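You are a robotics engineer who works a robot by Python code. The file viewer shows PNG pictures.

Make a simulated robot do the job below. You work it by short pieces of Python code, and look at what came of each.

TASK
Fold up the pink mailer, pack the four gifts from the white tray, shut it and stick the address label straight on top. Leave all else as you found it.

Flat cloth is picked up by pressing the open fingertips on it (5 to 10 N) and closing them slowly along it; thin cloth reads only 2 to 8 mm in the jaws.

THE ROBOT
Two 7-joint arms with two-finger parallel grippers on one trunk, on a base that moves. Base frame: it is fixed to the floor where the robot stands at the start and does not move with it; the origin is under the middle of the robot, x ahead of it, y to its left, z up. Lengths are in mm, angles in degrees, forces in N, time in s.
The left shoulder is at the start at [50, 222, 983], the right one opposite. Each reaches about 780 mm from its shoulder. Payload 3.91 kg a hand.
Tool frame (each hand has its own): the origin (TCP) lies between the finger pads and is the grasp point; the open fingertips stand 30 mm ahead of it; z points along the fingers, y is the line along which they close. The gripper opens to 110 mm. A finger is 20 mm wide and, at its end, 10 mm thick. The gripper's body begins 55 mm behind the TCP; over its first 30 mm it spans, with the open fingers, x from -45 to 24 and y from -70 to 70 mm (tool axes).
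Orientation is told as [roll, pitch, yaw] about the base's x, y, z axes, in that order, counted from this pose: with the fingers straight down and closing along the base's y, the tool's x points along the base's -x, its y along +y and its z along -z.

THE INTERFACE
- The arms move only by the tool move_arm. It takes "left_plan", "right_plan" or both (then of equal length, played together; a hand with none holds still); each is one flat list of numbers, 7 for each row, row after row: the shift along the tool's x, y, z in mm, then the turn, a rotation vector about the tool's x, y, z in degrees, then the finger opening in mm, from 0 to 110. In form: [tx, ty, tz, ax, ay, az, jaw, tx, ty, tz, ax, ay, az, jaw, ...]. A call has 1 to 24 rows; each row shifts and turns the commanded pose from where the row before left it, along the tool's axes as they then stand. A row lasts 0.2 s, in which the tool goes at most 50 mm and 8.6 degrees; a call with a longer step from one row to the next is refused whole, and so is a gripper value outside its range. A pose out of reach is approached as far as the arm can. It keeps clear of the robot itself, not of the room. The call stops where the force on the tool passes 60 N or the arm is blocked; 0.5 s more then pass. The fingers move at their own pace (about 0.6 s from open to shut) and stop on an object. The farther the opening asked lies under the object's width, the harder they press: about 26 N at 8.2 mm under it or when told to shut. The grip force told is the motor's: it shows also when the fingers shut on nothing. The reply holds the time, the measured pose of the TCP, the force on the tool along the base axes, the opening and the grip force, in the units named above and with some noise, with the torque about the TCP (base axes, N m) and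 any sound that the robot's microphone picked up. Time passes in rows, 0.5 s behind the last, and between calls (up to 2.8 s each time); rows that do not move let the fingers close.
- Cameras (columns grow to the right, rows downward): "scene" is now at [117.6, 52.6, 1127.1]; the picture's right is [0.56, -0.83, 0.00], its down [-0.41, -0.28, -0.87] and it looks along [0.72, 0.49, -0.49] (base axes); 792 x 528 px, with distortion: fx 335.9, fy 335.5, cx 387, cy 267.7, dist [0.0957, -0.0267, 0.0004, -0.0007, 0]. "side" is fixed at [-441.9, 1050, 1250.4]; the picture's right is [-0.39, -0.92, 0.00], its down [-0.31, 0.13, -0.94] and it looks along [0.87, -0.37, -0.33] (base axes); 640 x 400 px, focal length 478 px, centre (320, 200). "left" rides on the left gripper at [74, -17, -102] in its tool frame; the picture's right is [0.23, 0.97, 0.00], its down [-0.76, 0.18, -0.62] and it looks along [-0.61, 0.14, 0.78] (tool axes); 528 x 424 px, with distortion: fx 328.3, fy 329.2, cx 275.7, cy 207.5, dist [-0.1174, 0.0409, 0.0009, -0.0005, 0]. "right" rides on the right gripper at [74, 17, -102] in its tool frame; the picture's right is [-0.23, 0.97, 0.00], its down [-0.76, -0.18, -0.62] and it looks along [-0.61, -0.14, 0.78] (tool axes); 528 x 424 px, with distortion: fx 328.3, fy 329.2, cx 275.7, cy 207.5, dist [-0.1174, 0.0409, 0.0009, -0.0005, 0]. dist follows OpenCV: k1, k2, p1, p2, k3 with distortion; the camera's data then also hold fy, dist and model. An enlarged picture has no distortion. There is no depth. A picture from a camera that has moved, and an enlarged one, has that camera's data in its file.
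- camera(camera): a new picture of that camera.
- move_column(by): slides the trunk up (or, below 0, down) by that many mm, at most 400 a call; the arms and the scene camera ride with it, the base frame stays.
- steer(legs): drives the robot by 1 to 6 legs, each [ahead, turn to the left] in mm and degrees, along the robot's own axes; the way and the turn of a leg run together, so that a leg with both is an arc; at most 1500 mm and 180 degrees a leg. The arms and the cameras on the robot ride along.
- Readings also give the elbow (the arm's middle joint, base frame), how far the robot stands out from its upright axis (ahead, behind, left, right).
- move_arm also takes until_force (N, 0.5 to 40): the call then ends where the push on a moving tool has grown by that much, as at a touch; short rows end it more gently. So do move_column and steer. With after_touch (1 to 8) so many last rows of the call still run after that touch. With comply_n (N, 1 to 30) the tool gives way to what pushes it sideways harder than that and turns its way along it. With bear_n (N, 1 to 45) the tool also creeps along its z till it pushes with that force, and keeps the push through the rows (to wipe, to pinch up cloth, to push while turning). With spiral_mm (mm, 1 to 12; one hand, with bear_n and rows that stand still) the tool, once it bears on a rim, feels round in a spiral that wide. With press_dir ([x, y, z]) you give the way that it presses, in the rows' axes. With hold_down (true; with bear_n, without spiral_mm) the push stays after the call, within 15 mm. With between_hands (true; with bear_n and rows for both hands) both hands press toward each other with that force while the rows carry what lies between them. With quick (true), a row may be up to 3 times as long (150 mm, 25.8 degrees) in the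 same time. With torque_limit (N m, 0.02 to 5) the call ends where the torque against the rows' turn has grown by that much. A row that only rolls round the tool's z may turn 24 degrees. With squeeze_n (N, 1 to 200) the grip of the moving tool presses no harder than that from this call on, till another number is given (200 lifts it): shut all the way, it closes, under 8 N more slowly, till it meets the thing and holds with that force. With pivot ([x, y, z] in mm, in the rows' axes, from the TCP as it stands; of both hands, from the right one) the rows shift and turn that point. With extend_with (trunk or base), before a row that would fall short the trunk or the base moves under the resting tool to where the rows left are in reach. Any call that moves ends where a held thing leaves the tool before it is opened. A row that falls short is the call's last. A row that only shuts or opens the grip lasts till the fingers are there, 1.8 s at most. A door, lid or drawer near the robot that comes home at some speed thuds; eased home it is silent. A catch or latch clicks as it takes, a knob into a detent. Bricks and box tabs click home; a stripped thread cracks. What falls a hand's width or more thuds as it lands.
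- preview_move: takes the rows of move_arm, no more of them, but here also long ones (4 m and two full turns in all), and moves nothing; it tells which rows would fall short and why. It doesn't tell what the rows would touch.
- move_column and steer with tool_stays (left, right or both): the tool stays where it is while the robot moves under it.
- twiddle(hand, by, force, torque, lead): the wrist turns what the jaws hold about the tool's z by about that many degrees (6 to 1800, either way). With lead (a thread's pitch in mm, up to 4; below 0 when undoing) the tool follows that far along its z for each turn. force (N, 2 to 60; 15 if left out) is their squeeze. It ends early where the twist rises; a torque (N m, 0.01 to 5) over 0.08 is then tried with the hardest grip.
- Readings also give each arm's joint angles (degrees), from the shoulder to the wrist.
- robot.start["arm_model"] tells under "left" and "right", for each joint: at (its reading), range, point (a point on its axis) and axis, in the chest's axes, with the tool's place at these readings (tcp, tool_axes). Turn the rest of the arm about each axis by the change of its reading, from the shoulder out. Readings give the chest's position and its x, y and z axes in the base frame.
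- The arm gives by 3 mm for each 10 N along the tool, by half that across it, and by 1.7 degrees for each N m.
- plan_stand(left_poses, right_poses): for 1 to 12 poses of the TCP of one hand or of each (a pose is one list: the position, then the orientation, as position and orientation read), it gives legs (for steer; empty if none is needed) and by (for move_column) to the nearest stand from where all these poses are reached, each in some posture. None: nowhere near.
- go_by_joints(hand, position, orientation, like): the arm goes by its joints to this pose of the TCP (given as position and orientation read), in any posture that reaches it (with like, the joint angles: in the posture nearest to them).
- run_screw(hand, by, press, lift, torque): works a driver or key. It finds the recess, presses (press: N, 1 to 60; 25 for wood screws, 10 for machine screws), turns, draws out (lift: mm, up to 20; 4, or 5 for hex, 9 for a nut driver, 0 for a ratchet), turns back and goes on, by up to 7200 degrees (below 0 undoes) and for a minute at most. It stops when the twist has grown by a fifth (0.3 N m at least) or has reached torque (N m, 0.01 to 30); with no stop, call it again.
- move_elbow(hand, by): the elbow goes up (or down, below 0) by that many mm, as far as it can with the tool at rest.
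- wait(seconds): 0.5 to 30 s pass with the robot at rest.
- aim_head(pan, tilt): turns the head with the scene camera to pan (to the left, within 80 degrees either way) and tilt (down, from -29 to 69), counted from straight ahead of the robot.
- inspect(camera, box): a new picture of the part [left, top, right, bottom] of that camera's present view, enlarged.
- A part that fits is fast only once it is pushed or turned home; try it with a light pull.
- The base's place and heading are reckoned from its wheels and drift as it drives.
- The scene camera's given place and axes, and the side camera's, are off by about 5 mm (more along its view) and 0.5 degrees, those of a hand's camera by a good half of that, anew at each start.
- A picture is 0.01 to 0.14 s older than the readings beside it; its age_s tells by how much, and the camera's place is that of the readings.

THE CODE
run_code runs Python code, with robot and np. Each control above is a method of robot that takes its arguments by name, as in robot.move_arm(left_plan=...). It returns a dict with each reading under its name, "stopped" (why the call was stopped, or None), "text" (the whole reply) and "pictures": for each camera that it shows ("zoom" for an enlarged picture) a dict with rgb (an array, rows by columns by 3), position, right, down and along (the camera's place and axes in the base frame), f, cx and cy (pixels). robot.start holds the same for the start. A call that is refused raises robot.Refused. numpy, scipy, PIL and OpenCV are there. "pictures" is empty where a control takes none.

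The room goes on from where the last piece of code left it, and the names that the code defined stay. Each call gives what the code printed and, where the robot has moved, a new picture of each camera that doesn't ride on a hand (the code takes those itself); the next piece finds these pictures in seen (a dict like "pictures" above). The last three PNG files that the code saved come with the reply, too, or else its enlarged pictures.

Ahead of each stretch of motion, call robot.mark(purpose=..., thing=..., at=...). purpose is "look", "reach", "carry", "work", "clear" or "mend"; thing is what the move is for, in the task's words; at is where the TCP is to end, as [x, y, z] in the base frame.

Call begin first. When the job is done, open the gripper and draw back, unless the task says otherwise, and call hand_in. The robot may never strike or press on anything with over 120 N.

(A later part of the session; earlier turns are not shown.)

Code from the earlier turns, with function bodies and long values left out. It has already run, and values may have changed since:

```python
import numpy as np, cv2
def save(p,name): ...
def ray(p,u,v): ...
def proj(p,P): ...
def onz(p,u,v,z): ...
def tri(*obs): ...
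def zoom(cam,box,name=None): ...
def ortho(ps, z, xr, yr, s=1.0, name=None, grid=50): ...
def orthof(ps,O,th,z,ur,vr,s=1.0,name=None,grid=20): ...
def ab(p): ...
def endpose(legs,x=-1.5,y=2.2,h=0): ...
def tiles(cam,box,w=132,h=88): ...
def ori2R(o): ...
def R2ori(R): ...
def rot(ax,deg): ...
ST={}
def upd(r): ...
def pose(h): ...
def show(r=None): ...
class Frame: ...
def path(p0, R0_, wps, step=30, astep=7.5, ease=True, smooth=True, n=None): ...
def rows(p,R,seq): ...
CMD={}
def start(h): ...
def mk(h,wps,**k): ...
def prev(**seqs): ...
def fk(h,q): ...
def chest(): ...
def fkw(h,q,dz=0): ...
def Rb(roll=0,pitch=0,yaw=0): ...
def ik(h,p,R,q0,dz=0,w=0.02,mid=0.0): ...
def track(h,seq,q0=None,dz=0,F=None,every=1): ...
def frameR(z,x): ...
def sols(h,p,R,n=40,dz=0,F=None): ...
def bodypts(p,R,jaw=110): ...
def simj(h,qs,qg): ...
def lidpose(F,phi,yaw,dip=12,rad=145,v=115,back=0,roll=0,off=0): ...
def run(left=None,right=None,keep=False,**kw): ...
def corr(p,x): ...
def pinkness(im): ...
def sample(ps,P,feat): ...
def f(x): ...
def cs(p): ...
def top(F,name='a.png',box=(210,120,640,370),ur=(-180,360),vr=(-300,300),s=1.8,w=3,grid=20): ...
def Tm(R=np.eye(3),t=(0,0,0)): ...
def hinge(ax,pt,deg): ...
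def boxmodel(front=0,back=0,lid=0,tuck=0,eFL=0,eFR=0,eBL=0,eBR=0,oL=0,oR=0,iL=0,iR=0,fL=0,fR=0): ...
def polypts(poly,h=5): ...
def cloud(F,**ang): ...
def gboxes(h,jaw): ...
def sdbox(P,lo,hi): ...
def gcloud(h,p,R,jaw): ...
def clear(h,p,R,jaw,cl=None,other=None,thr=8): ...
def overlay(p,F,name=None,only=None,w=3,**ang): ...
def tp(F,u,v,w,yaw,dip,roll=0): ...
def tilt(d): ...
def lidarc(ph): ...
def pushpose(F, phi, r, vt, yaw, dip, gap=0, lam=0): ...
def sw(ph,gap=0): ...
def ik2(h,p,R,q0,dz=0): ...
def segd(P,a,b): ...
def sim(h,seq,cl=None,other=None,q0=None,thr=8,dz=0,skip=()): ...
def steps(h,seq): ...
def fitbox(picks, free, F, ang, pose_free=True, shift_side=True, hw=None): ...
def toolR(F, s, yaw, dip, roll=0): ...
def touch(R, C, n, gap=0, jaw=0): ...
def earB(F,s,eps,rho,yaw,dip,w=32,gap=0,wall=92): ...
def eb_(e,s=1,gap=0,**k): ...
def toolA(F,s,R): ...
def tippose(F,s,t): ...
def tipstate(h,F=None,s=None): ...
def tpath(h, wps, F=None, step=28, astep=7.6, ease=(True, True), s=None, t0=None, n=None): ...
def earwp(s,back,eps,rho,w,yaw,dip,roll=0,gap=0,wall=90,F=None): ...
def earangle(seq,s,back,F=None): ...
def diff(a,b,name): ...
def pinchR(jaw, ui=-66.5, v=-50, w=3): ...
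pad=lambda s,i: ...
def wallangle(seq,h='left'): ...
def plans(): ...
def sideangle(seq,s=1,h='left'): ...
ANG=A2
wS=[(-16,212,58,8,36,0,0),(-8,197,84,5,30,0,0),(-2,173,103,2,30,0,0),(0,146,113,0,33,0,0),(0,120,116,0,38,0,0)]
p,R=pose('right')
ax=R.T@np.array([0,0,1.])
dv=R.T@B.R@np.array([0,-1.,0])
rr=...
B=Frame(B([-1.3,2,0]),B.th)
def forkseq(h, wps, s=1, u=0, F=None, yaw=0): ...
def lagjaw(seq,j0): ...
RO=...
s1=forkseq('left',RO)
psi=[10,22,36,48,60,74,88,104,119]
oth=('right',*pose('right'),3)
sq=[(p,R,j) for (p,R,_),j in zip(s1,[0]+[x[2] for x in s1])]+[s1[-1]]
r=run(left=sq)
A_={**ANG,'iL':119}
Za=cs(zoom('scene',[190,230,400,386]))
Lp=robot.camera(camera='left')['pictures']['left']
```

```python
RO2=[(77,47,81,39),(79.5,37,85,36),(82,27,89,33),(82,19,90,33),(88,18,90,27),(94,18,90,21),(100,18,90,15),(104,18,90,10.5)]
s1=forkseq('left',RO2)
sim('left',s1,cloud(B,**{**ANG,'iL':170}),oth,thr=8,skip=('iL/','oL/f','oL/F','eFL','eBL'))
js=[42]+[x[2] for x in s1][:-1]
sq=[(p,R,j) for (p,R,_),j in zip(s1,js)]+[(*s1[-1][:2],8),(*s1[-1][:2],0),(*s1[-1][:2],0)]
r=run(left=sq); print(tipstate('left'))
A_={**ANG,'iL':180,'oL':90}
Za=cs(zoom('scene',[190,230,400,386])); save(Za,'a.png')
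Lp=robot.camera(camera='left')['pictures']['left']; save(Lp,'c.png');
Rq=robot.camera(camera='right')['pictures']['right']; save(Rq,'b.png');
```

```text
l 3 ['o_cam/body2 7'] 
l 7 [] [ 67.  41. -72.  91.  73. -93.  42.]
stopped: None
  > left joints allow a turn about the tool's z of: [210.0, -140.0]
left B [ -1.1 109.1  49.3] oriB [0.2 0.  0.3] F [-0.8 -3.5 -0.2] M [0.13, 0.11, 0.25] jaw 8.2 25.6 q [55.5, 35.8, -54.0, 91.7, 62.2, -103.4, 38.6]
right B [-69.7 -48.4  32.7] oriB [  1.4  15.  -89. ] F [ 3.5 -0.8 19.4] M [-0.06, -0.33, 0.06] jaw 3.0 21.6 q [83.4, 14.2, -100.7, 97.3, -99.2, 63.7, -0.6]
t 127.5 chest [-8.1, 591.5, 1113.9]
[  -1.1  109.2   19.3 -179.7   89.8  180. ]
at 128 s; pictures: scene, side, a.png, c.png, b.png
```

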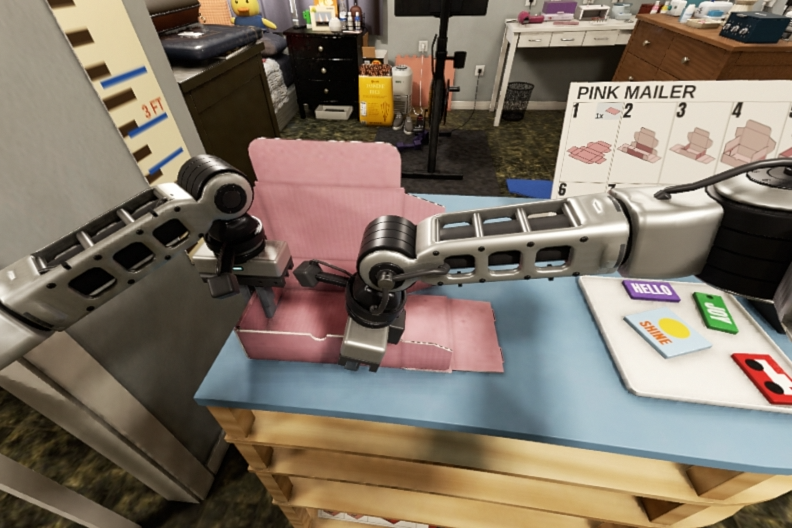

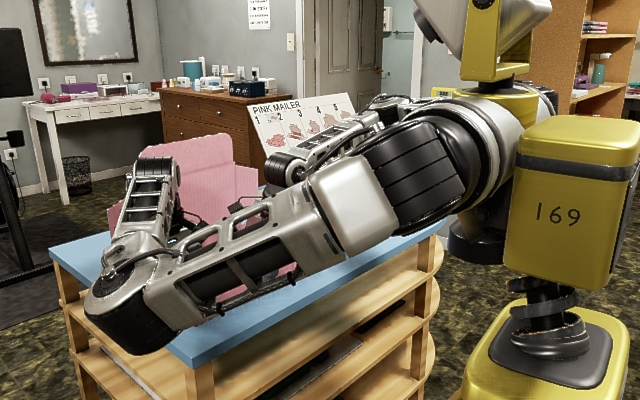

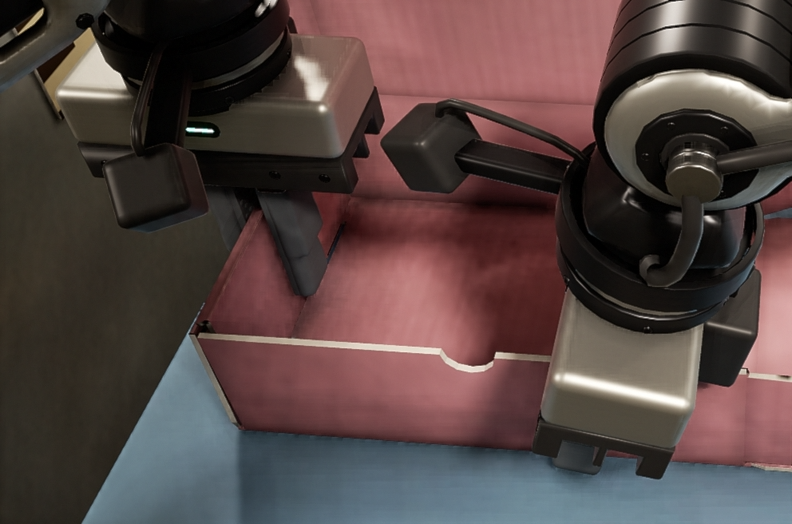

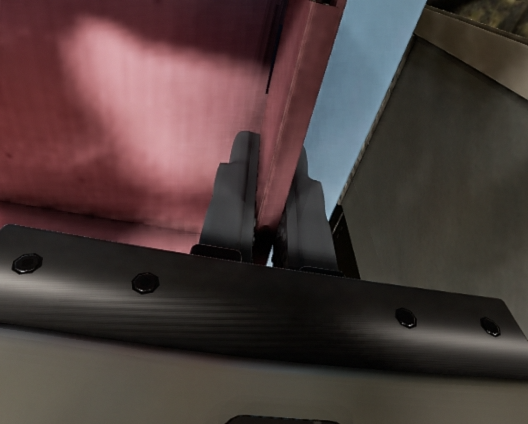

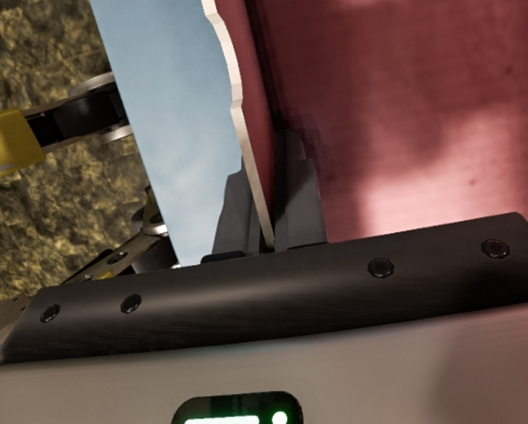

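```python
print(r['text']); print(r.keys())
zoom('left',[215,0,365,120],'a.png'); zoom('scene',[235,280,315,345],'b.png');
```

```text
time: 127.5
left_position: [304.0, 1006.6, 849.8]
left_orientation: [0.2, 0.0, 25.3]
left_ft_force: [0.8, -3.5, -0.2]
left_mean force: [0.67, -2.86, 0.2]
left_moment: [0.13, 0.11, 0.25]
left_gripper_width: 8.2
left_gripper_force: 25.6
left_joint angles: [55.5, 35.8, -54.0, 91.7, 62.2, -103.4, 38.6]
left_elbow: [23.5, 1056.0, 982.3]
right_position: [308.6, 834.9, 833.2]
right_orientation: [1.4, 15.0, -64.0]
right_ft_force: [3.5, 0.7, 19.4]
right_mean force: [3.35, 0.07, 19.01]
right_moment: [-0.06, -0.33, 0.06]
right_gripper_width: 3.0
right_gripper_force: 21.6
right_joint angles: [83.4, 14.2, -100.7, 97.3, -99.2, 63.7, -0.6]
right_elbow: [427.8, 524.4, 1078.5]
left joints allow a turn about the tool's z of: [210.0, -140.0]
trunk travel left (down, up): [-356.0, 127.0]
robot x, y, heading: [-5.5, 591.0, 30.4]
stands out: [527.0, 293.0, 457.0, 332.0]
chest position: [-8.1, 591.5, 1113.9]
chest axes: [[0.8626, 0.5059, 0.0011], [-0.5059, 0.8626, 0.0004], [-0.0007, -0.0009, 1.0]]
head pan, tilt: [0.0, 41.9]
dict_keys(['stopped', 'text', 'time', 'left_position', 'left_orientation', 'left_ft_force', 'left_mean force', 'left_moment', 'left_gripper_width', 'left_gripper_force', 'left_joint angles', 'left_elbow', 'right_position', 'right_orientation', 'right_ft_force', 'right_mean force', 'right_moment', 'right_gripper_width', 'right_gripper_force', 'right_joint angles', 'right_elbow', "left joints allow a turn about the tool's z of", 'trunk travel left (down, up)', 'robot x, y, heading', 'stands out', 'chest position', 'chest axes', 'head pan, tilt', 'pictures'])
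at 128 s; pictures: a.png, b.png
```

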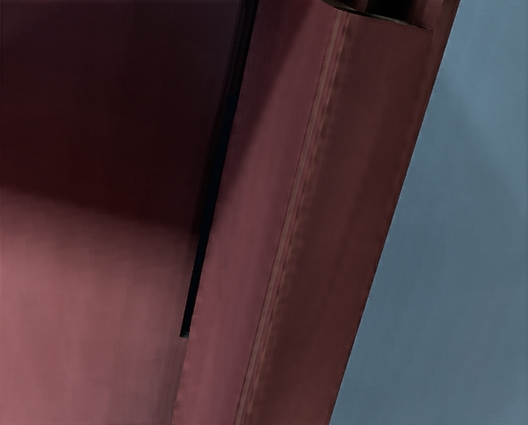

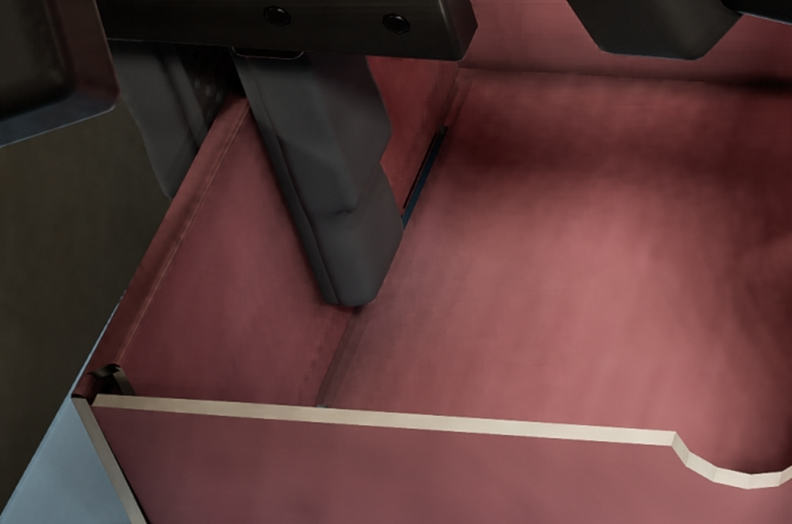

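```python
r=upd(robot.move_arm(left_plan=[0,0,2.5,0,0,0,0]*6,until_force=32)); show(r)
zoom('left',[215,0,365,120],'a.png'); zoom('scene',[235,280,315,345],'b.png');
```

```text
stopped: None
  > left joints allow a turn about the tool's z of: [210.0, -140.0]
left B [ -1.1 109.1  49.2] oriB [ 0.1 -0.1  0.2] F [-4.6  0.8 28.1] M [-0.03, 0.47, 0.17] jaw 8.2 25.9 q [55.4, 35.6, -53.9, 91.2, 62.0, -103.3, 38.2]
right B [-69.6 -48.3  32.7] oriB [  1.4  15.  -89. ] F [ 7.2  1.5 17.1] M [-0.17, -0.26, 0.03] jaw 3.0 21.6 q [83.2, 14.1, -100.7, 96.8, -99.1, 63.7, -0.9]
t 128.9 chest [-9.2, 588.1, 1114.4]
at 129 s; pictures: scene, side, a.png, b.png
```

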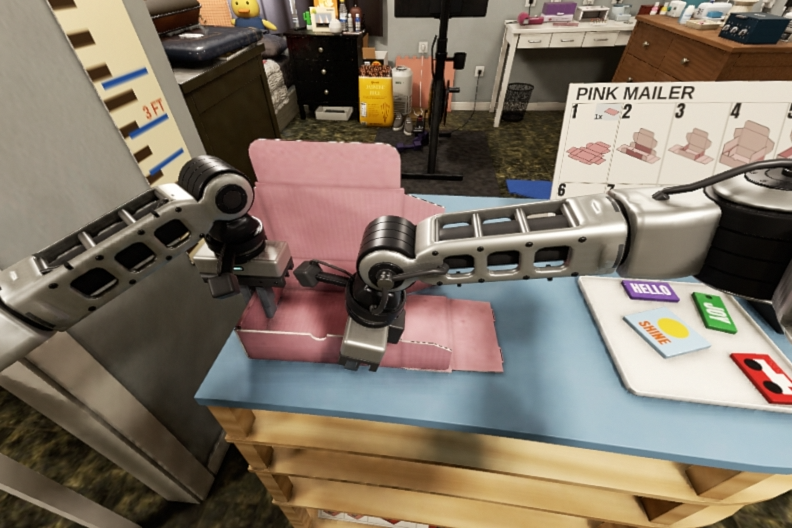

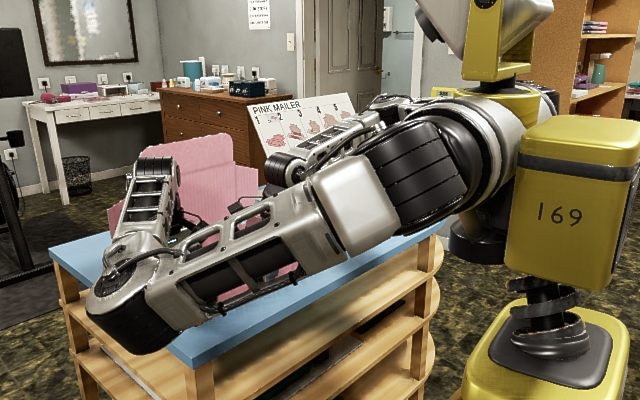

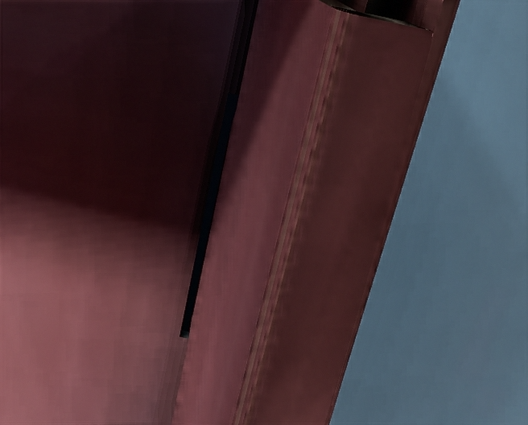

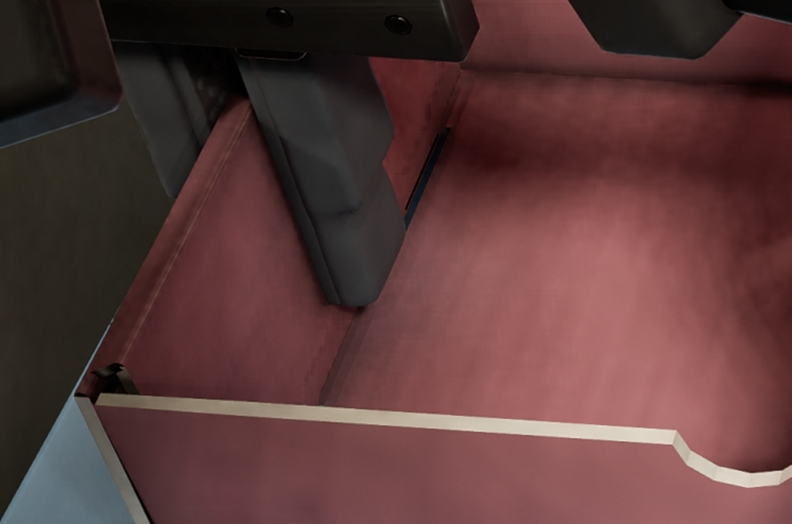

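```python
r=upd(robot.move_arm(left_plan=[0,0,0,0,0,0,0]*4,squeeze_n=9)); show(r)
zoom('left',[215,0,365,120],'a.png'); zoom('scene',[235,280,315,345],'b.png');
```

```text
stopped: None
  > left joints allow a turn about the tool's z of: [210.0, -140.0]
left B [ -0.6 109.8  40.2] oriB [ 0.2 -0.5  0.4] F [-0.7 -0.5 10.5] M [-0.01, 0.0, 0.07] jaw 8.9 9.4 q [54.5, 35.8, -54.2, 91.4, 61.1, -101.9, 38.4]
right B [-69.7 -48.4  32.7] oriB [  1.4  15.  -89. ] F [ 3.7  0.1 17.4] M [-0.08, -0.33, 0.03] jaw 3.0 21.5 q [83.3, 14.2, -100.7, 97.2, -99.2, 63.7, -0.7]
t 129.8 chest [-6.5, 589.4, 1114.6]
at 130 s; pictures: scene, side, a.png, b.png
```

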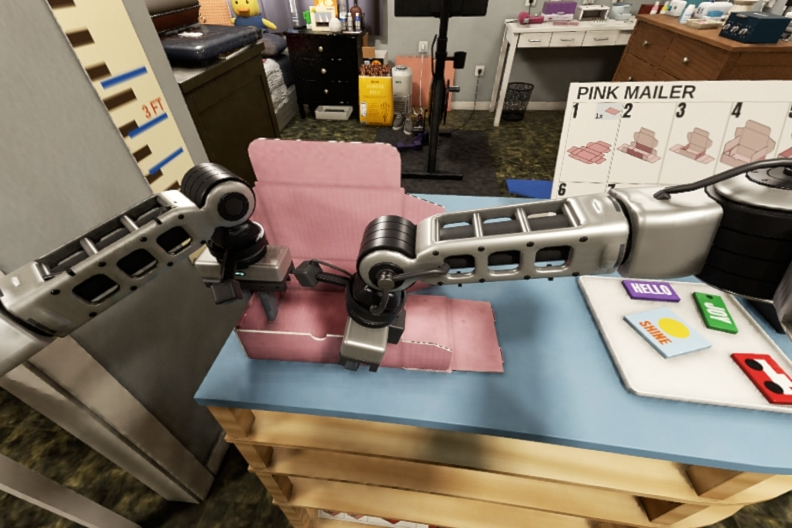

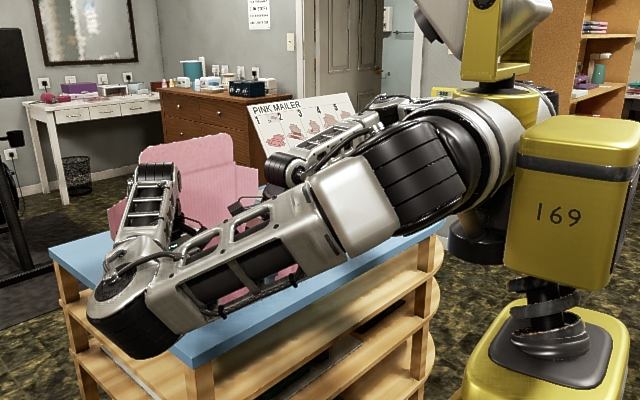

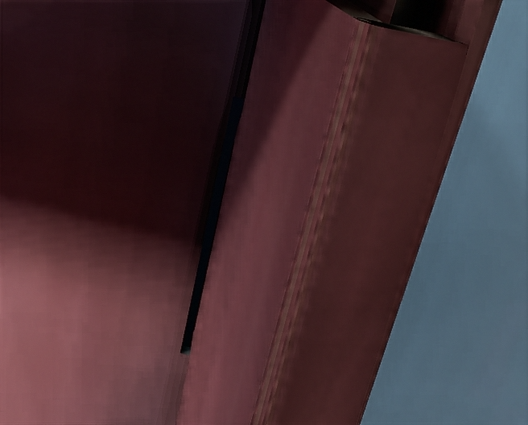

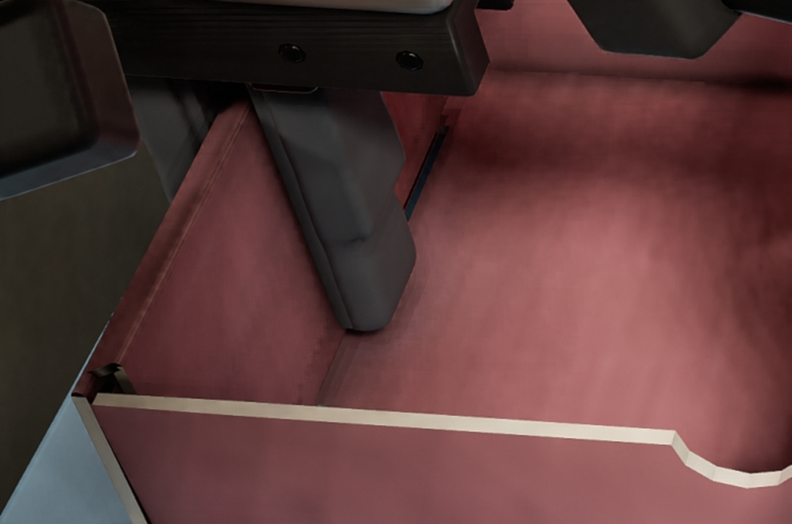

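```python
def palm(s,al,ut,wt,v=109.5,F=None):
    F=F or B; R=F.R@ori2R([0,-al,0]); return F([ut,s*v,wt])-30*R[:,2],R
oth=('right',*pose('right'),3)
p,R=pose('left'); CMD['left']=(p+4*R[:,2],R)
s1=mk('left',[(*palm(1,8,12,17),0),(*palm(1,33,45,24),0)],step=12,astep=6)
A_={**ANG,'iL':180,'oL':90,'eFL':90,'eBL':90,'back':86}
sim('left',s1+[(*palm(1,33,45,13),9)],cloud(B,**A_),oth,thr=9,skip=('iL/f','iL/F','oL/f','oL/F','eFL/f','eFL/F','eBL/f','eBL/F'))
```

```text
l 0 ['base/f- 8'] 
l 7 ['base/f- 5', 'front/cam 7', 'eFL/body 8', 'table/f+ 8', 'table/f- 8'] [ 47.  47. -58. 109.  38. -74.  49.]
at 130 s; pictures: none, as the robot has not moved
```

```python
r=run(left=s1,squeeze_n=4); 
p,R=pose('left')
s=[(*palm(1,33,45,w),0) for w in np.arange(21,-1,-2.5)]
r=run(left=s,until_force=22); print(tipstate('left'))
zoom('scene',[225,265,335,355],'b.png'); Lp=robot.camera(camera='left')['pictures']['left']; save(Lp,'a.png')
```

```text
stopped: None
  > left joints allow a turn about the tool's z of: [260.0, -180.0]
left B [ 25.7 106.6  46. ] oriB [ -0.2 -31.5  -0.6] F [-6.2 -3.7  0.1] M [-0.06, 0.1, -0.14] jaw 9.5 5.5 q [44.5, 44.4, -52.9, 109.0, 38.9, -78.4, 45.6]
right B [-67.6 -47.6  33.4] oriB [  1.5  15.1 -90. ] F [ 6.   3.2 17.4] M [-0.08, -0.42, -0.47] jaw 3.0 21.4 q [83.3, 14.1, -100.7, 97.1, -99.6, 63.6, 0.5]
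t 131.6 chest [-6.1, 589.9, 1114.8]
stopped: stopped in row 9 (left hand): the force on the tool changed by as much as was asked; the commanded pose now lies on the row's line, as far along as the tool got
  > left joints allow a turn about the tool's z of: [270.0, -180.0]
  > stopped in row 9 (left hand): the force on the tool changed by as much as was asked; the commanded pose now lies on the row's line, as far along as the tool got
left B [ 32.8 109.6  39.4] oriB [ -0.1 -33.4  -0.1] F [-2.4 -0.7  3. ] M [-0.14, 0.38, -0.04] jaw 9.2 4.8 q [43.4, 44.0, -52.9, 108.0, 36.3, -76.1, 45.9]
right B [-67.1 -47.5  33.1] oriB [  2.   15.2 -89.9] F [1.1 1.  0.6] M [0.12, -0.15, -0.05] jaw 2.9 22.2 q [83.5, 14.1, -100.7, 97.3, -100.1, 63.5, 0.8]
t 134.2 chest [-6.9, 590.5, 1113.0]
[ 49.3 109.5  14.4  89.7  56.6  89.8]
at 134 s; pictures: scene, side, b.png, a.png
```

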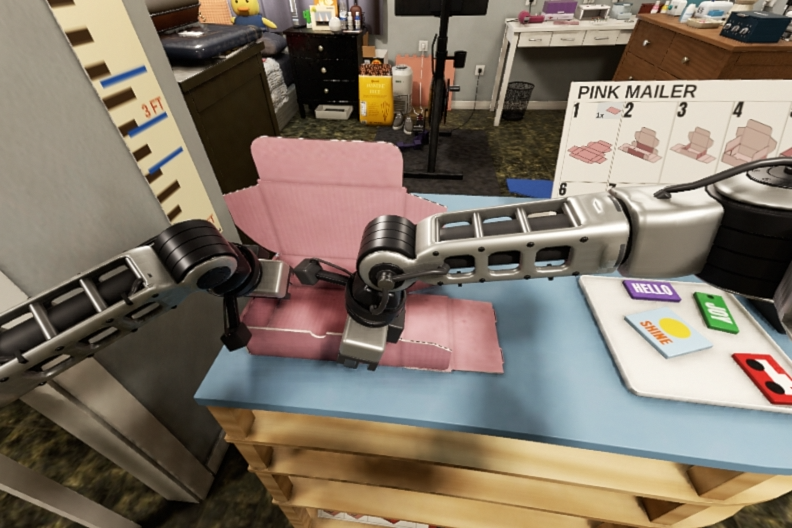

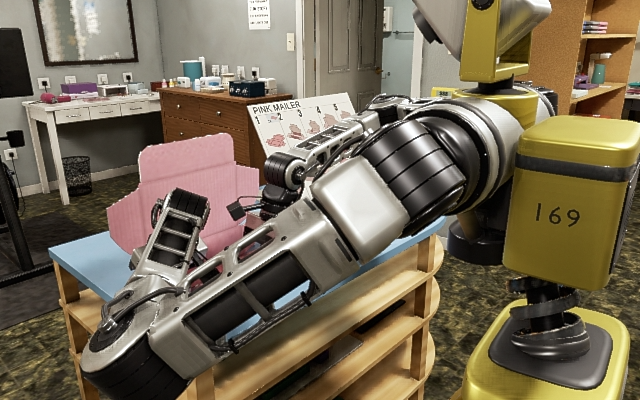

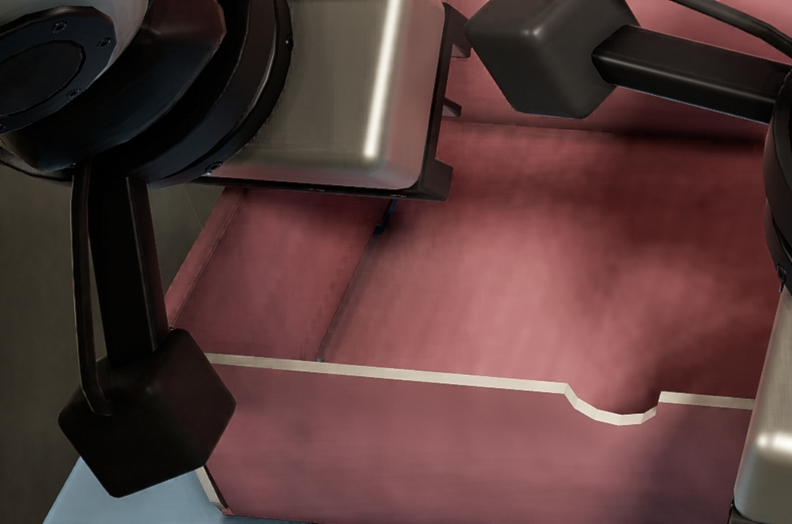

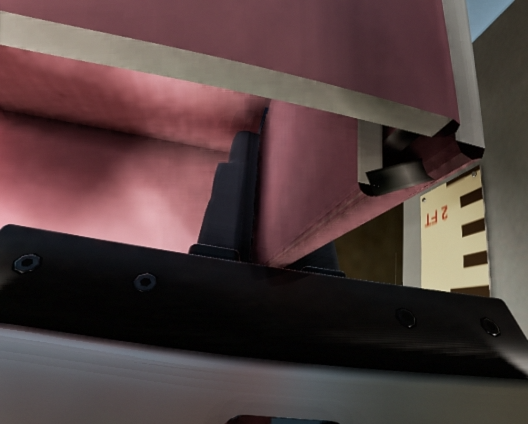

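```python
print(r['text']); Ze=zoom('left',[320,80,500,225],'a.png'); print(B.inv(Ze['position']),B.R.T@Ze['along'])
zoom('left',[220,80,320,160],'b.png'); zoom('scene',[255,280,305,340],'c.png');
```

```text
time: 134.2
left_position: [334.5, 1021.4, 839.9]
left_orientation: [-0.1, -33.4, 24.9]
left_ft_force: [-1.9, -1.7, 3.0]
left_moment: [-0.14, 0.38, -0.04]
left_gripper_width: 9.2
left_gripper_force: 4.8
left_joint angles: [43.4, 44.0, -52.9, 108.0, 36.3, -76.1, 45.9]
left_elbow: [-32.7, 1059.1, 960.8]
right_position: [310.5, 836.8, 833.6]
right_orientation: [2.0, 15.2, -64.9]
right_ft_force: [0.6, 1.4, 0.6]
right_moment: [0.12, -0.15, -0.05]
right_gripper_width: 2.9
right_gripper_force: 22.2
right_joint angles: [83.5, 14.1, -100.7, 97.3, -100.1, 63.5, 0.8]
right_elbow: [429.8, 529.2, 1077.2]
left joints allow a turn about the tool's z of: [270.0, -180.0]
trunk travel left (down, up): [-356.0, 126.0]
robot x, y, heading: [-5.6, 591.0, 30.4]
stands out: [538.0, 293.0, 490.0, 332.0]
chest position: [-6.9, 590.5, 1113.0]
chest axes: [[0.8625, 0.506, 0.0004], [-0.506, 0.8625, 0.0001], [-0.0003, -0.0003, 1.0]]
head pan, tilt: [0.0, 41.9]
stopped in row 9 (left hand): the force on the tool changed by as much as was asked; the commanded pose now lies on the row's line, as far along as the tool got
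[-85.4  91.4  83.9] [ 0.9  0.1 -0.3]
at 134 s; pictures: a.png, b.png, c.png
```

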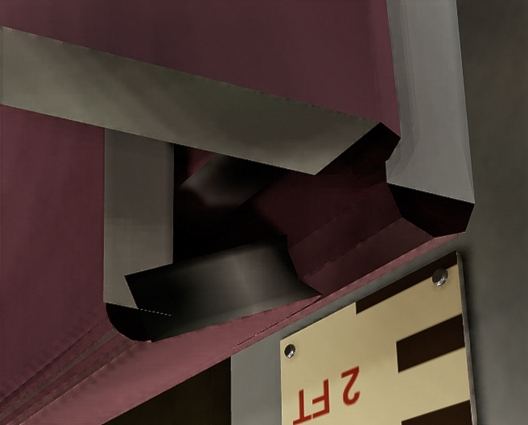

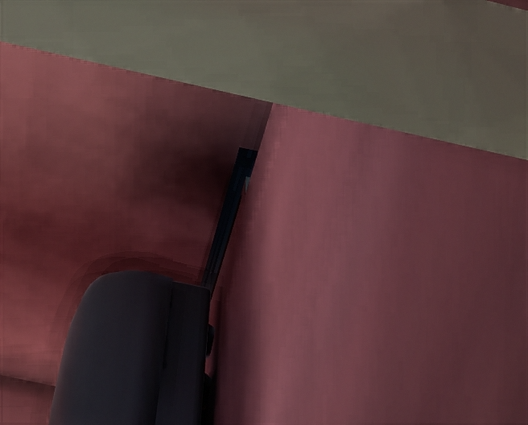

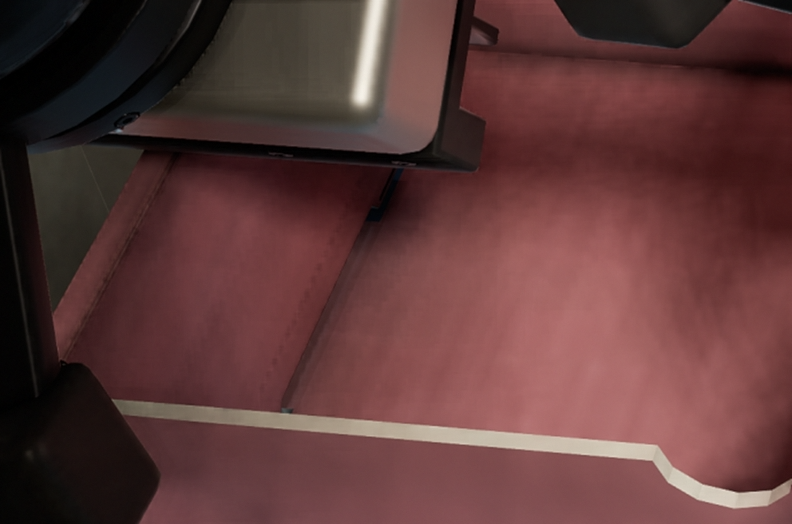

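```python
p,R=pose('left'); dn=R.T@np.array([0,0,-1.])
r=upd(robot.move_arm(left_plan=[0,0,0,0,0,0,0]*6,bear_n=30,press_dir=[round(float(x),3) for x in dn],squeeze_n=8)); show(r); print(tipstate('left'),B.R.T@np.array(ST['left_moment'])*100)
Ze=zoom('left',[320,80,500,225],'a.png'); zoom('left',[220,80,320,160],'b.png'); zoom('scene',[255,280,305,340],'c.png');
```

```text
stopped: None
  > left joints allow a turn about the tool's z of: [270.0, -180.0]
left B [ 32.1 109.   37.4] oriB [ -0.  -33.8   0.1] F [-3.2  0.9 29.8] M [-0.3, 0.82, -0.01] jaw 9.3 8.5 q [42.8, 43.8, -52.8, 107.6, 35.7, -75.4, 45.8]
right B [-67.5 -47.4  33. ] oriB [  2.4  15.2 -89.8] F [3.3 2.4 0.1] M [0.09, -0.25, -0.1] jaw 3.0 21.3 q [83.4, 14.0, -100.9, 97.2, -100.6, 63.4, 1.1]
t 135.6 chest [-9.0, 589.2, 1114.1]
[ 48.8 109.   12.5  90.1  56.2  90. ] [ 7.5 87.  -1. ]
at 137 s; pictures: scene, side, a.png, b.png, c.png
```

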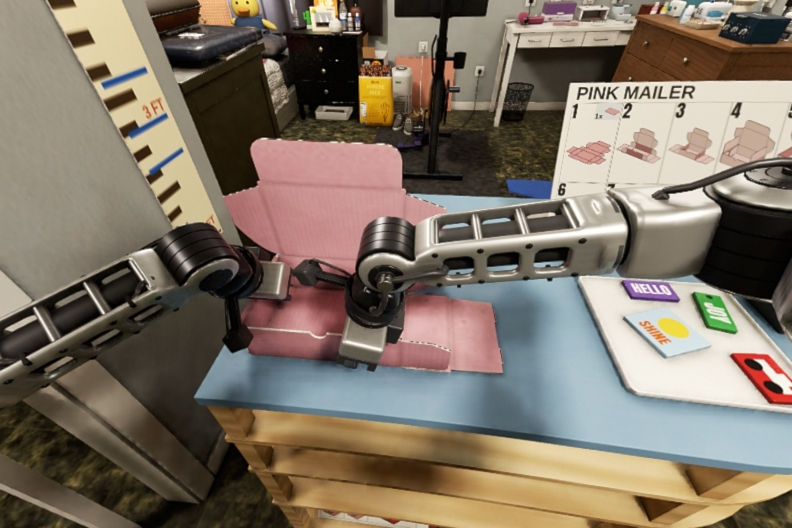

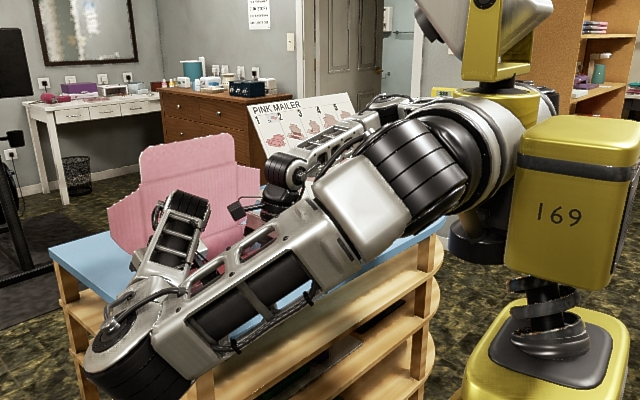

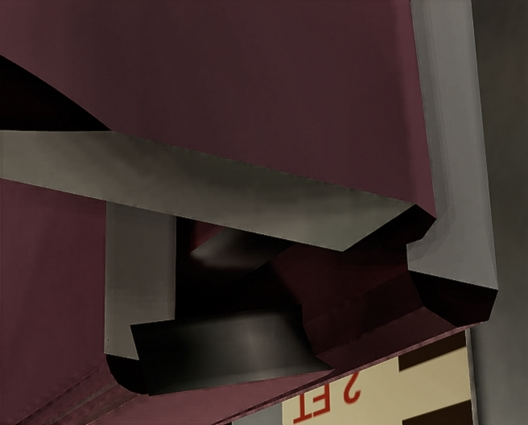

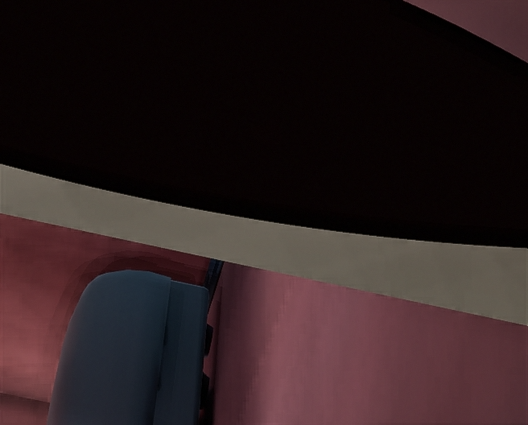

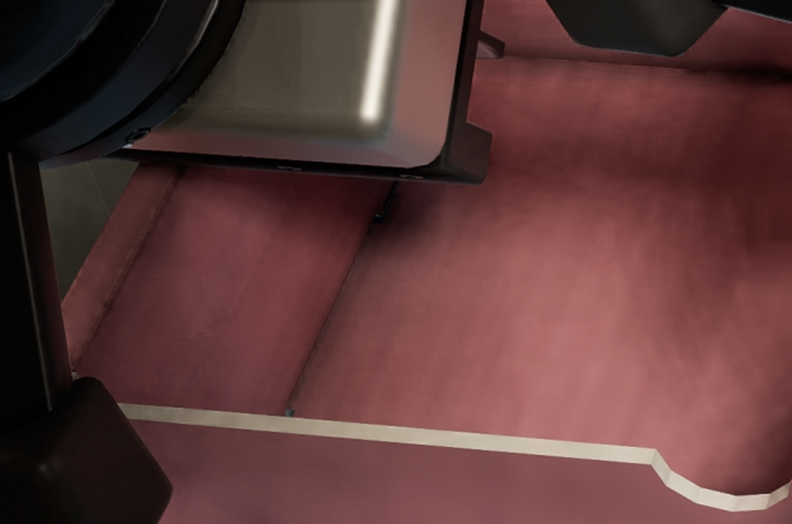

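```python
print({k:v for k,v in ST.items() if not any(x in k for x in('position','orientation','joint','elbow','force','moment','width','chest'))}); print(r['text'])
```

```text
{'stopped': None, 'taken': '', 'time': 135.6, 'trunk travel left (down, up)': [-356.0, 126.0], 'robot x, y, heading': [-5.5, 591.0, 30.4], 'stands out': [538.0, 293.0, 489.0, 331.0], 'head pan, tilt': [0.0, 41.9], 'stopped in row 5 (right hand)': "the force on the tool changed by as much as was asked; the commanded pose now lies on the row's line, as far along as the tool got", 'right_still pressing with': 16, 'stopped in row 9 (left hand)': "the force on the tool changed by as much as was asked; the commanded pose now lies on the row's line, as far along as the tool got"}
time: 135.6
left_position: [334.2, 1020.6, 837.9]
left_orientation: [0.0, -33.8, 25.1]
left_ft_force: [-3.3, -0.6, 29.8]
left_mean force: [-4.33, -1.61, 22.22]
left_moment: [-0.3, 0.82, -0.01]
left_gripper_width: 9.3
left_gripper_force: 8.5
left_joint angles: [42.8, 43.8, -52.8, 107.6, 35.7, -75.4, 45.8]
left_elbow: [-35.0, 1055.5, 957.2]
right_position: [310.1, 836.7, 833.5]
right_orientation: [2.4, 15.2, -64.8]
right_ft_force: [2.0, 3.6, 0.1]
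right_mean force: [2.45, 3.41, 0.12]
right_moment: [0.09, -0.25, -0.1]
right_gripper_width: 3.0
right_gripper_force: 21.3
right_joint angles: [83.4, 14.0, -100.9, 97.2, -100.6, 63.4, 1.1]
right_elbow: [424.2, 526.7, 1076.2]
left joints allow a turn about the tool's z of: [270.0, -180.0]
trunk travel left (down, up): [-356.0, 126.0]
robot x, y, heading: [-5.5, 591.0, 30.4]
stands out: [538.0, 293.0, 489.0, 331.0]
chest position: [-9.0, 589.2, 1114.1]
chest axes: [[0.8626, 0.5058, 0.0024], [-0.5058, 0.8626, 0.0007], [-0.0017, -0.0018, 1.0]]
head pan, tilt: [0.0, 41.9]
at 137 s; pictures: none, as the robot has not moved
```

```python
r=upd(robot.move_arm(left_plan=[0,0,0,0,0,0,0]*5,bear_n=35,press_dir=[round(float(x),3) for x in dn],squeeze_n=200)); show(r); print(tipstate('left'),B.R.T@np.array(ST['left_moment'])*100)
Ze=zoom('left',[320,80,500,225],'a.png'); zoom('scene',[255,280,305,340],'c.png');
```

```text
stopped: None
  > left joints allow a turn about the tool's z of: [270.0, -180.0]
left B [ 32.5 108.6  36.7] oriB [ -0.2 -33.7  -0. ] F [-5.6  2.4 33.9] M [-0.47, 1.03, 0.01] jaw 8.9 25.8 q [42.8, 43.7, -52.8, 107.3, 35.8, -75.4, 45.7]
right B [-67.6 -47.4  33. ] oriB [  2.5  15.1 -89.9] F [3.5 2.7 0.4] M [0.22, -0.22, -0.09] jaw 3.0 21.6 q [83.4, 13.9, -100.9, 97.2, -100.6, 63.4, 1.1]
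t 137.8 chest [-9.3, 588.9, 1114.1]
[ 49.2 108.5  11.7  89.6  56.3  89.7] [  1.  113.2   1. ]
at 138 s; pictures: scene, side, a.png, c.png
```

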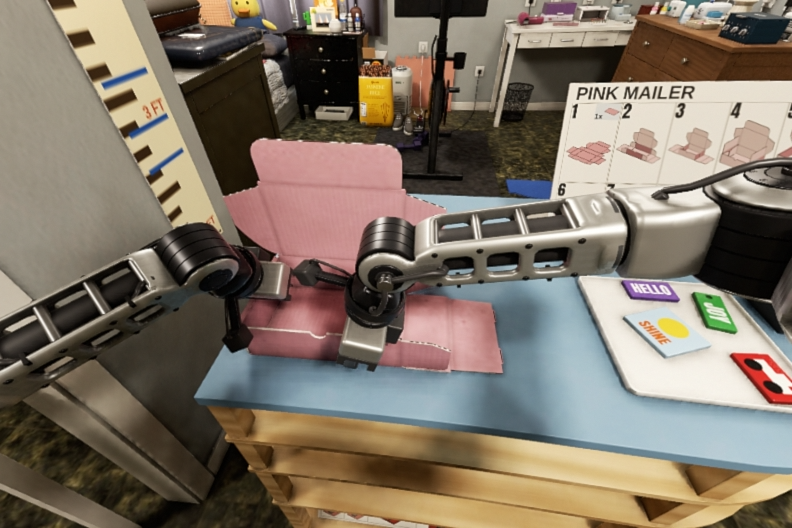

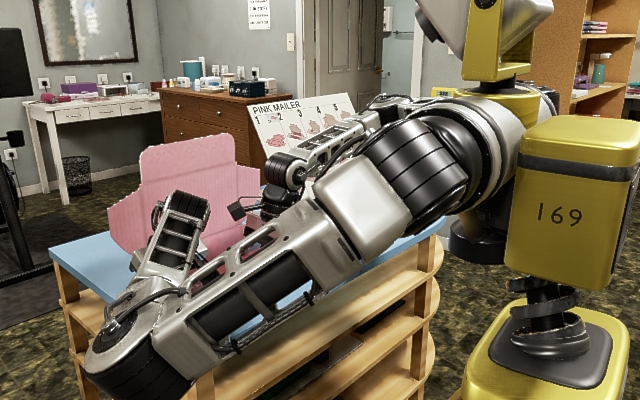

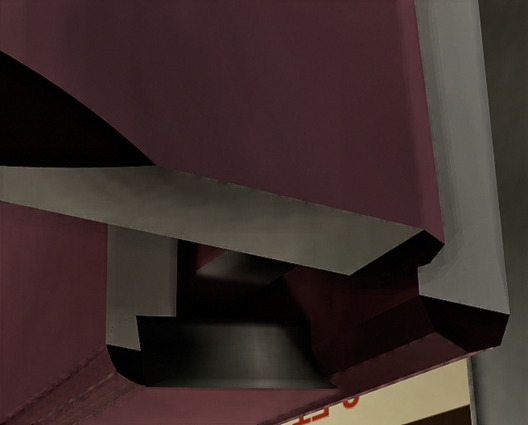

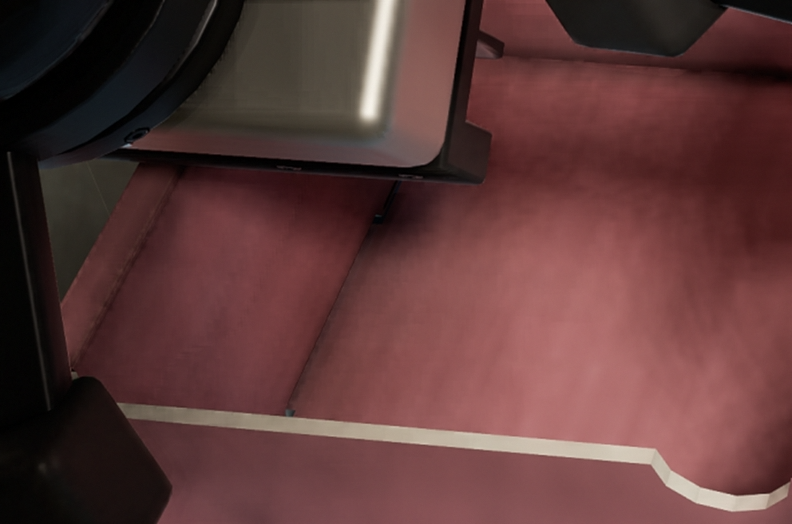

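```python
r=upd(robot.move_arm(left_plan=[0,0,0,0,0,0,0]*5,bear_n=45,press_dir=[round(float(x),3) for x in dn],squeeze_n=6)); show(r); print(tipstate('left'),B.R.T@np.array(ST['left_moment'])*100)
Ze=zoom('left',[320,80,500,225],'a.png'); zoom('scene',[255,280,305,340],'c.png');
```

```text
stopped: None
  > left joints allow a turn about the tool's z of: [270.0, -180.0]
left B [ 32.3 107.5  35.1] oriB [ -0.  -32.8  -0. ] F [-5.8  1.  44.5] M [-0.69, 1.72, 0.01] jaw 9.6 6.7 q [43.0, 43.3, -52.8, 106.7, 36.3, -75.9, 45.2]
right B [-67.7 -48.2  34.6] oriB [  2.5  15.1 -89.9] F [ 4.8  3.4 -1.2] M [0.1, -0.26, -0.09] jaw 3.0 21.4 q [83.4, 13.9, -101.0, 97.1, -100.6, 63.4, 1.1]
t 139.1 chest [-7.5, 588.5, 1114.5]
[ 48.6 107.5   9.9  90.   57.2  90. ] [ 10.3 185.    1. ]
at 139 s; pictures: scene, side, a.png, c.png
```

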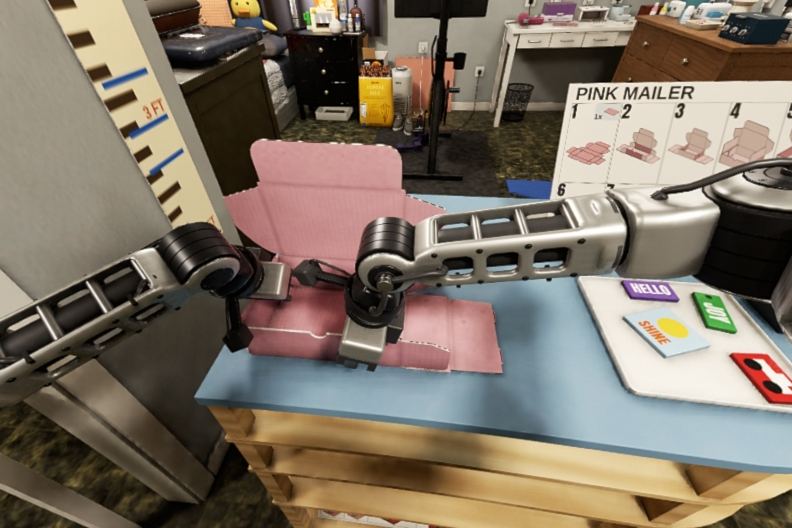

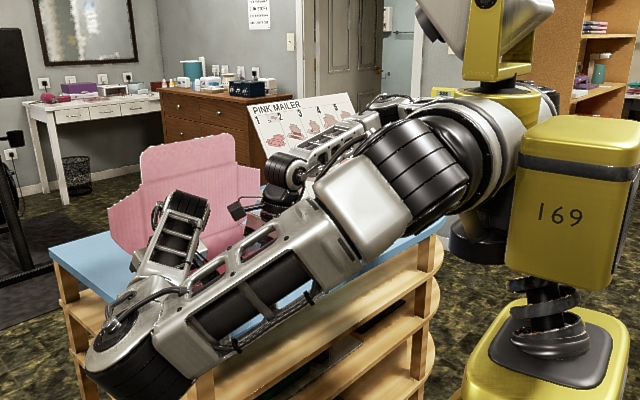

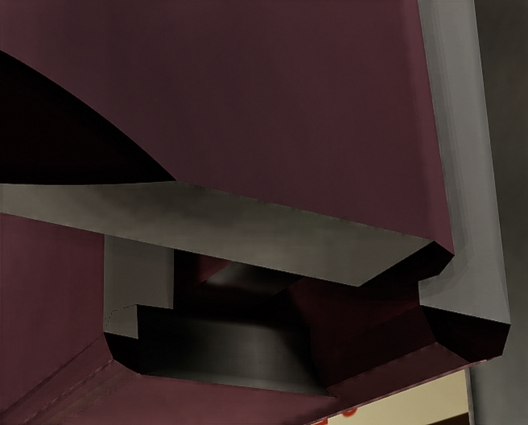

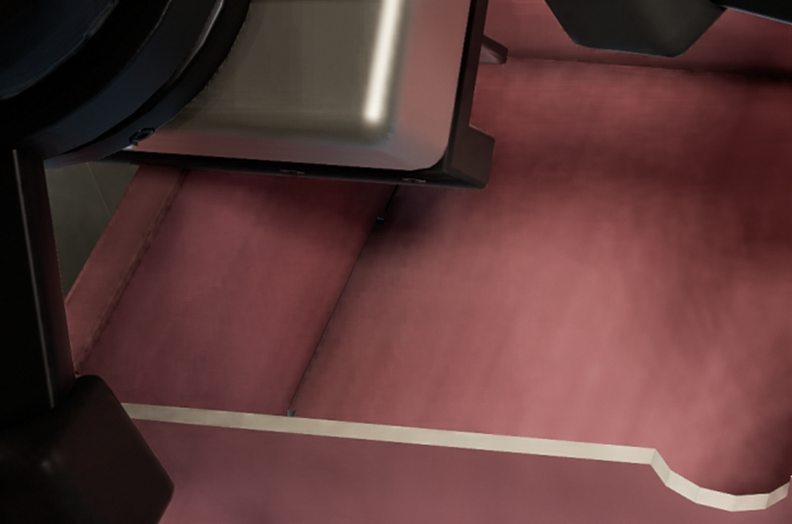

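```python
r=upd(robot.move_arm(left_plan=[0,0,0,0,0,0,0]*4,bear_n=45,press_dir=[round(float(x),3) for x in dn],squeeze_n=200)); show(r); print(tipstate('left'),B.R.T@np.array(ST['left_moment'])*100)
Ze=zoom('left',[320,80,500,225],'a.png'); zoom('scene',[255,280,305,340],'c.png');
```

```text
stopped: None
  > left joints allow a turn about the tool's z of: [270.0, -180.0]
left B [ 32.3 107.6  35. ] oriB [ -0.2 -32.7  -0.1] F [-8.4  1.5 45.6] M [-0.62, 1.64, 0.03] jaw 9.5 25.6 q [43.0, 43.4, -52.8, 106.6, 36.6, -75.8, 45.1]
right B [-67.9 -48.1  34.8] oriB [  2.5  15.  -89.9] F [ 5.6  4.  -1.4] M [0.03, -0.28, -0.17] jaw 3.0 22.1 q [83.4, 13.8, -101.0, 97.0, -100.6, 63.4, 1.2]
t 140.1 chest [-7.7, 588.5, 1114.4]
[ 48.5 107.5   9.8  89.5  57.3  89.7] [ 13.2 174.8   3. ]
at 140 s; pictures: scene, side, a.png, c.png
```

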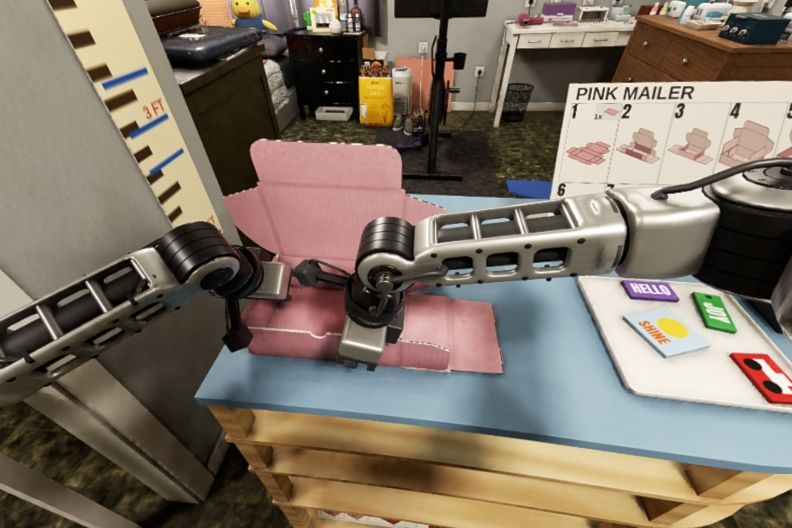

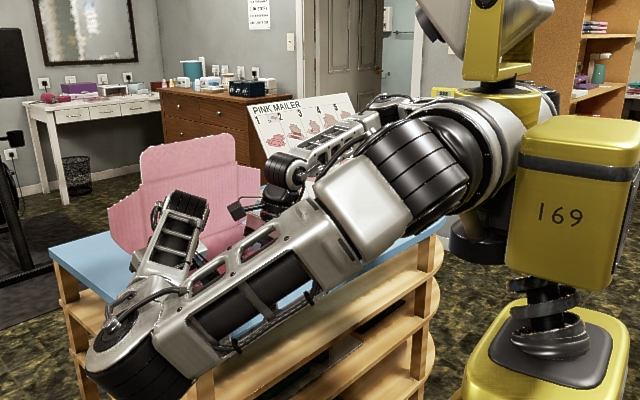

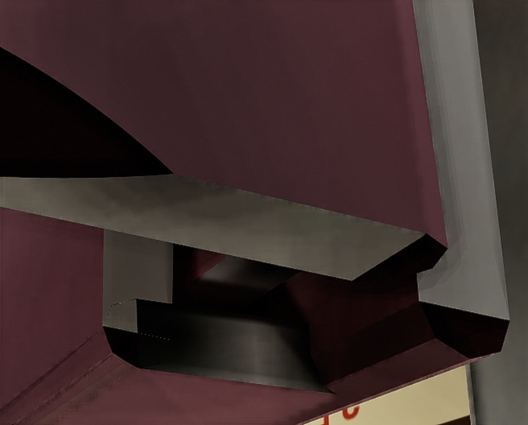

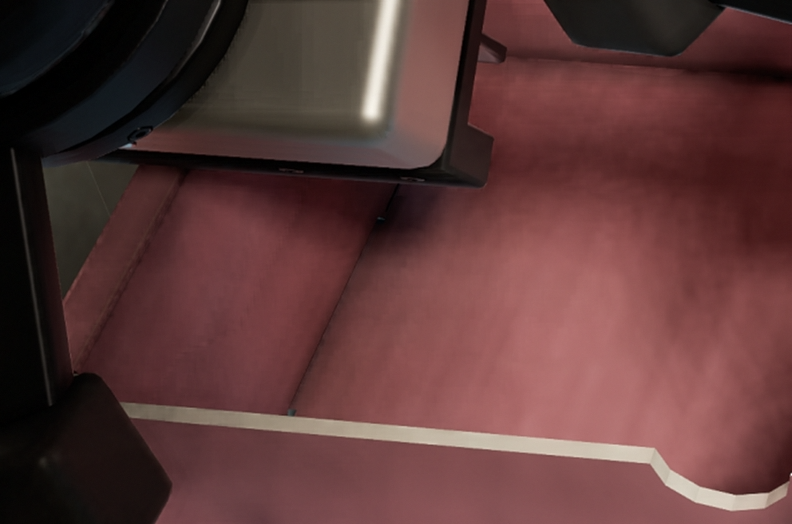

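```python
p,R=pose('left'); upv=R.T@np.array([0,0,1.])
rr=[]
for d,j in[(7,0),(7,0),(5,0),(3,15),(0,15),(0,15)]: rr+=[*(upv*d).round(3),0,0,0,j]
r=upd(robot.move_arm(left_plan=[float(x) for x in rr],squeeze_n=5)); show(r); print(tipstate('left'))
Ze=zoom('left',[320,80,500,225],'a.png'); zoom('scene',[255,280,305,340],'c.png'); Lp=robot.camera(camera='left')['pictures']['left']; save(Lp,'b.png')
```

```text
stopped: None
  > left joints allow a turn about the tool's z of: [270.0, -180.0]
left B [ 32.1 108.   38.7] oriB [ -0.1 -33.6  -0.2] F [0.2 0.5 8.3] M [-0.17, 0.43, 0.02] jaw 14.6 0.0 q [42.7, 43.7, -52.4, 107.7, 35.8, -75.8, 45.5]
right B [-67.3 -48.4  34.7] oriB [  2.2  15.1 -89.9] F [ 0.3 -0.   0.3] M [0.15, -0.3, -0.22] jaw 2.9 21.5 q [83.5, 14.1, -100.9, 97.5, -100.6, 63.4, 1.3]
t 141.7 chest [-7.8, 590.4, 1113.2]
[ 48.7 107.9  13.7  89.6  56.4  89.8]
at 142 s; pictures: scene, side, a.png, c.png, b.png
```

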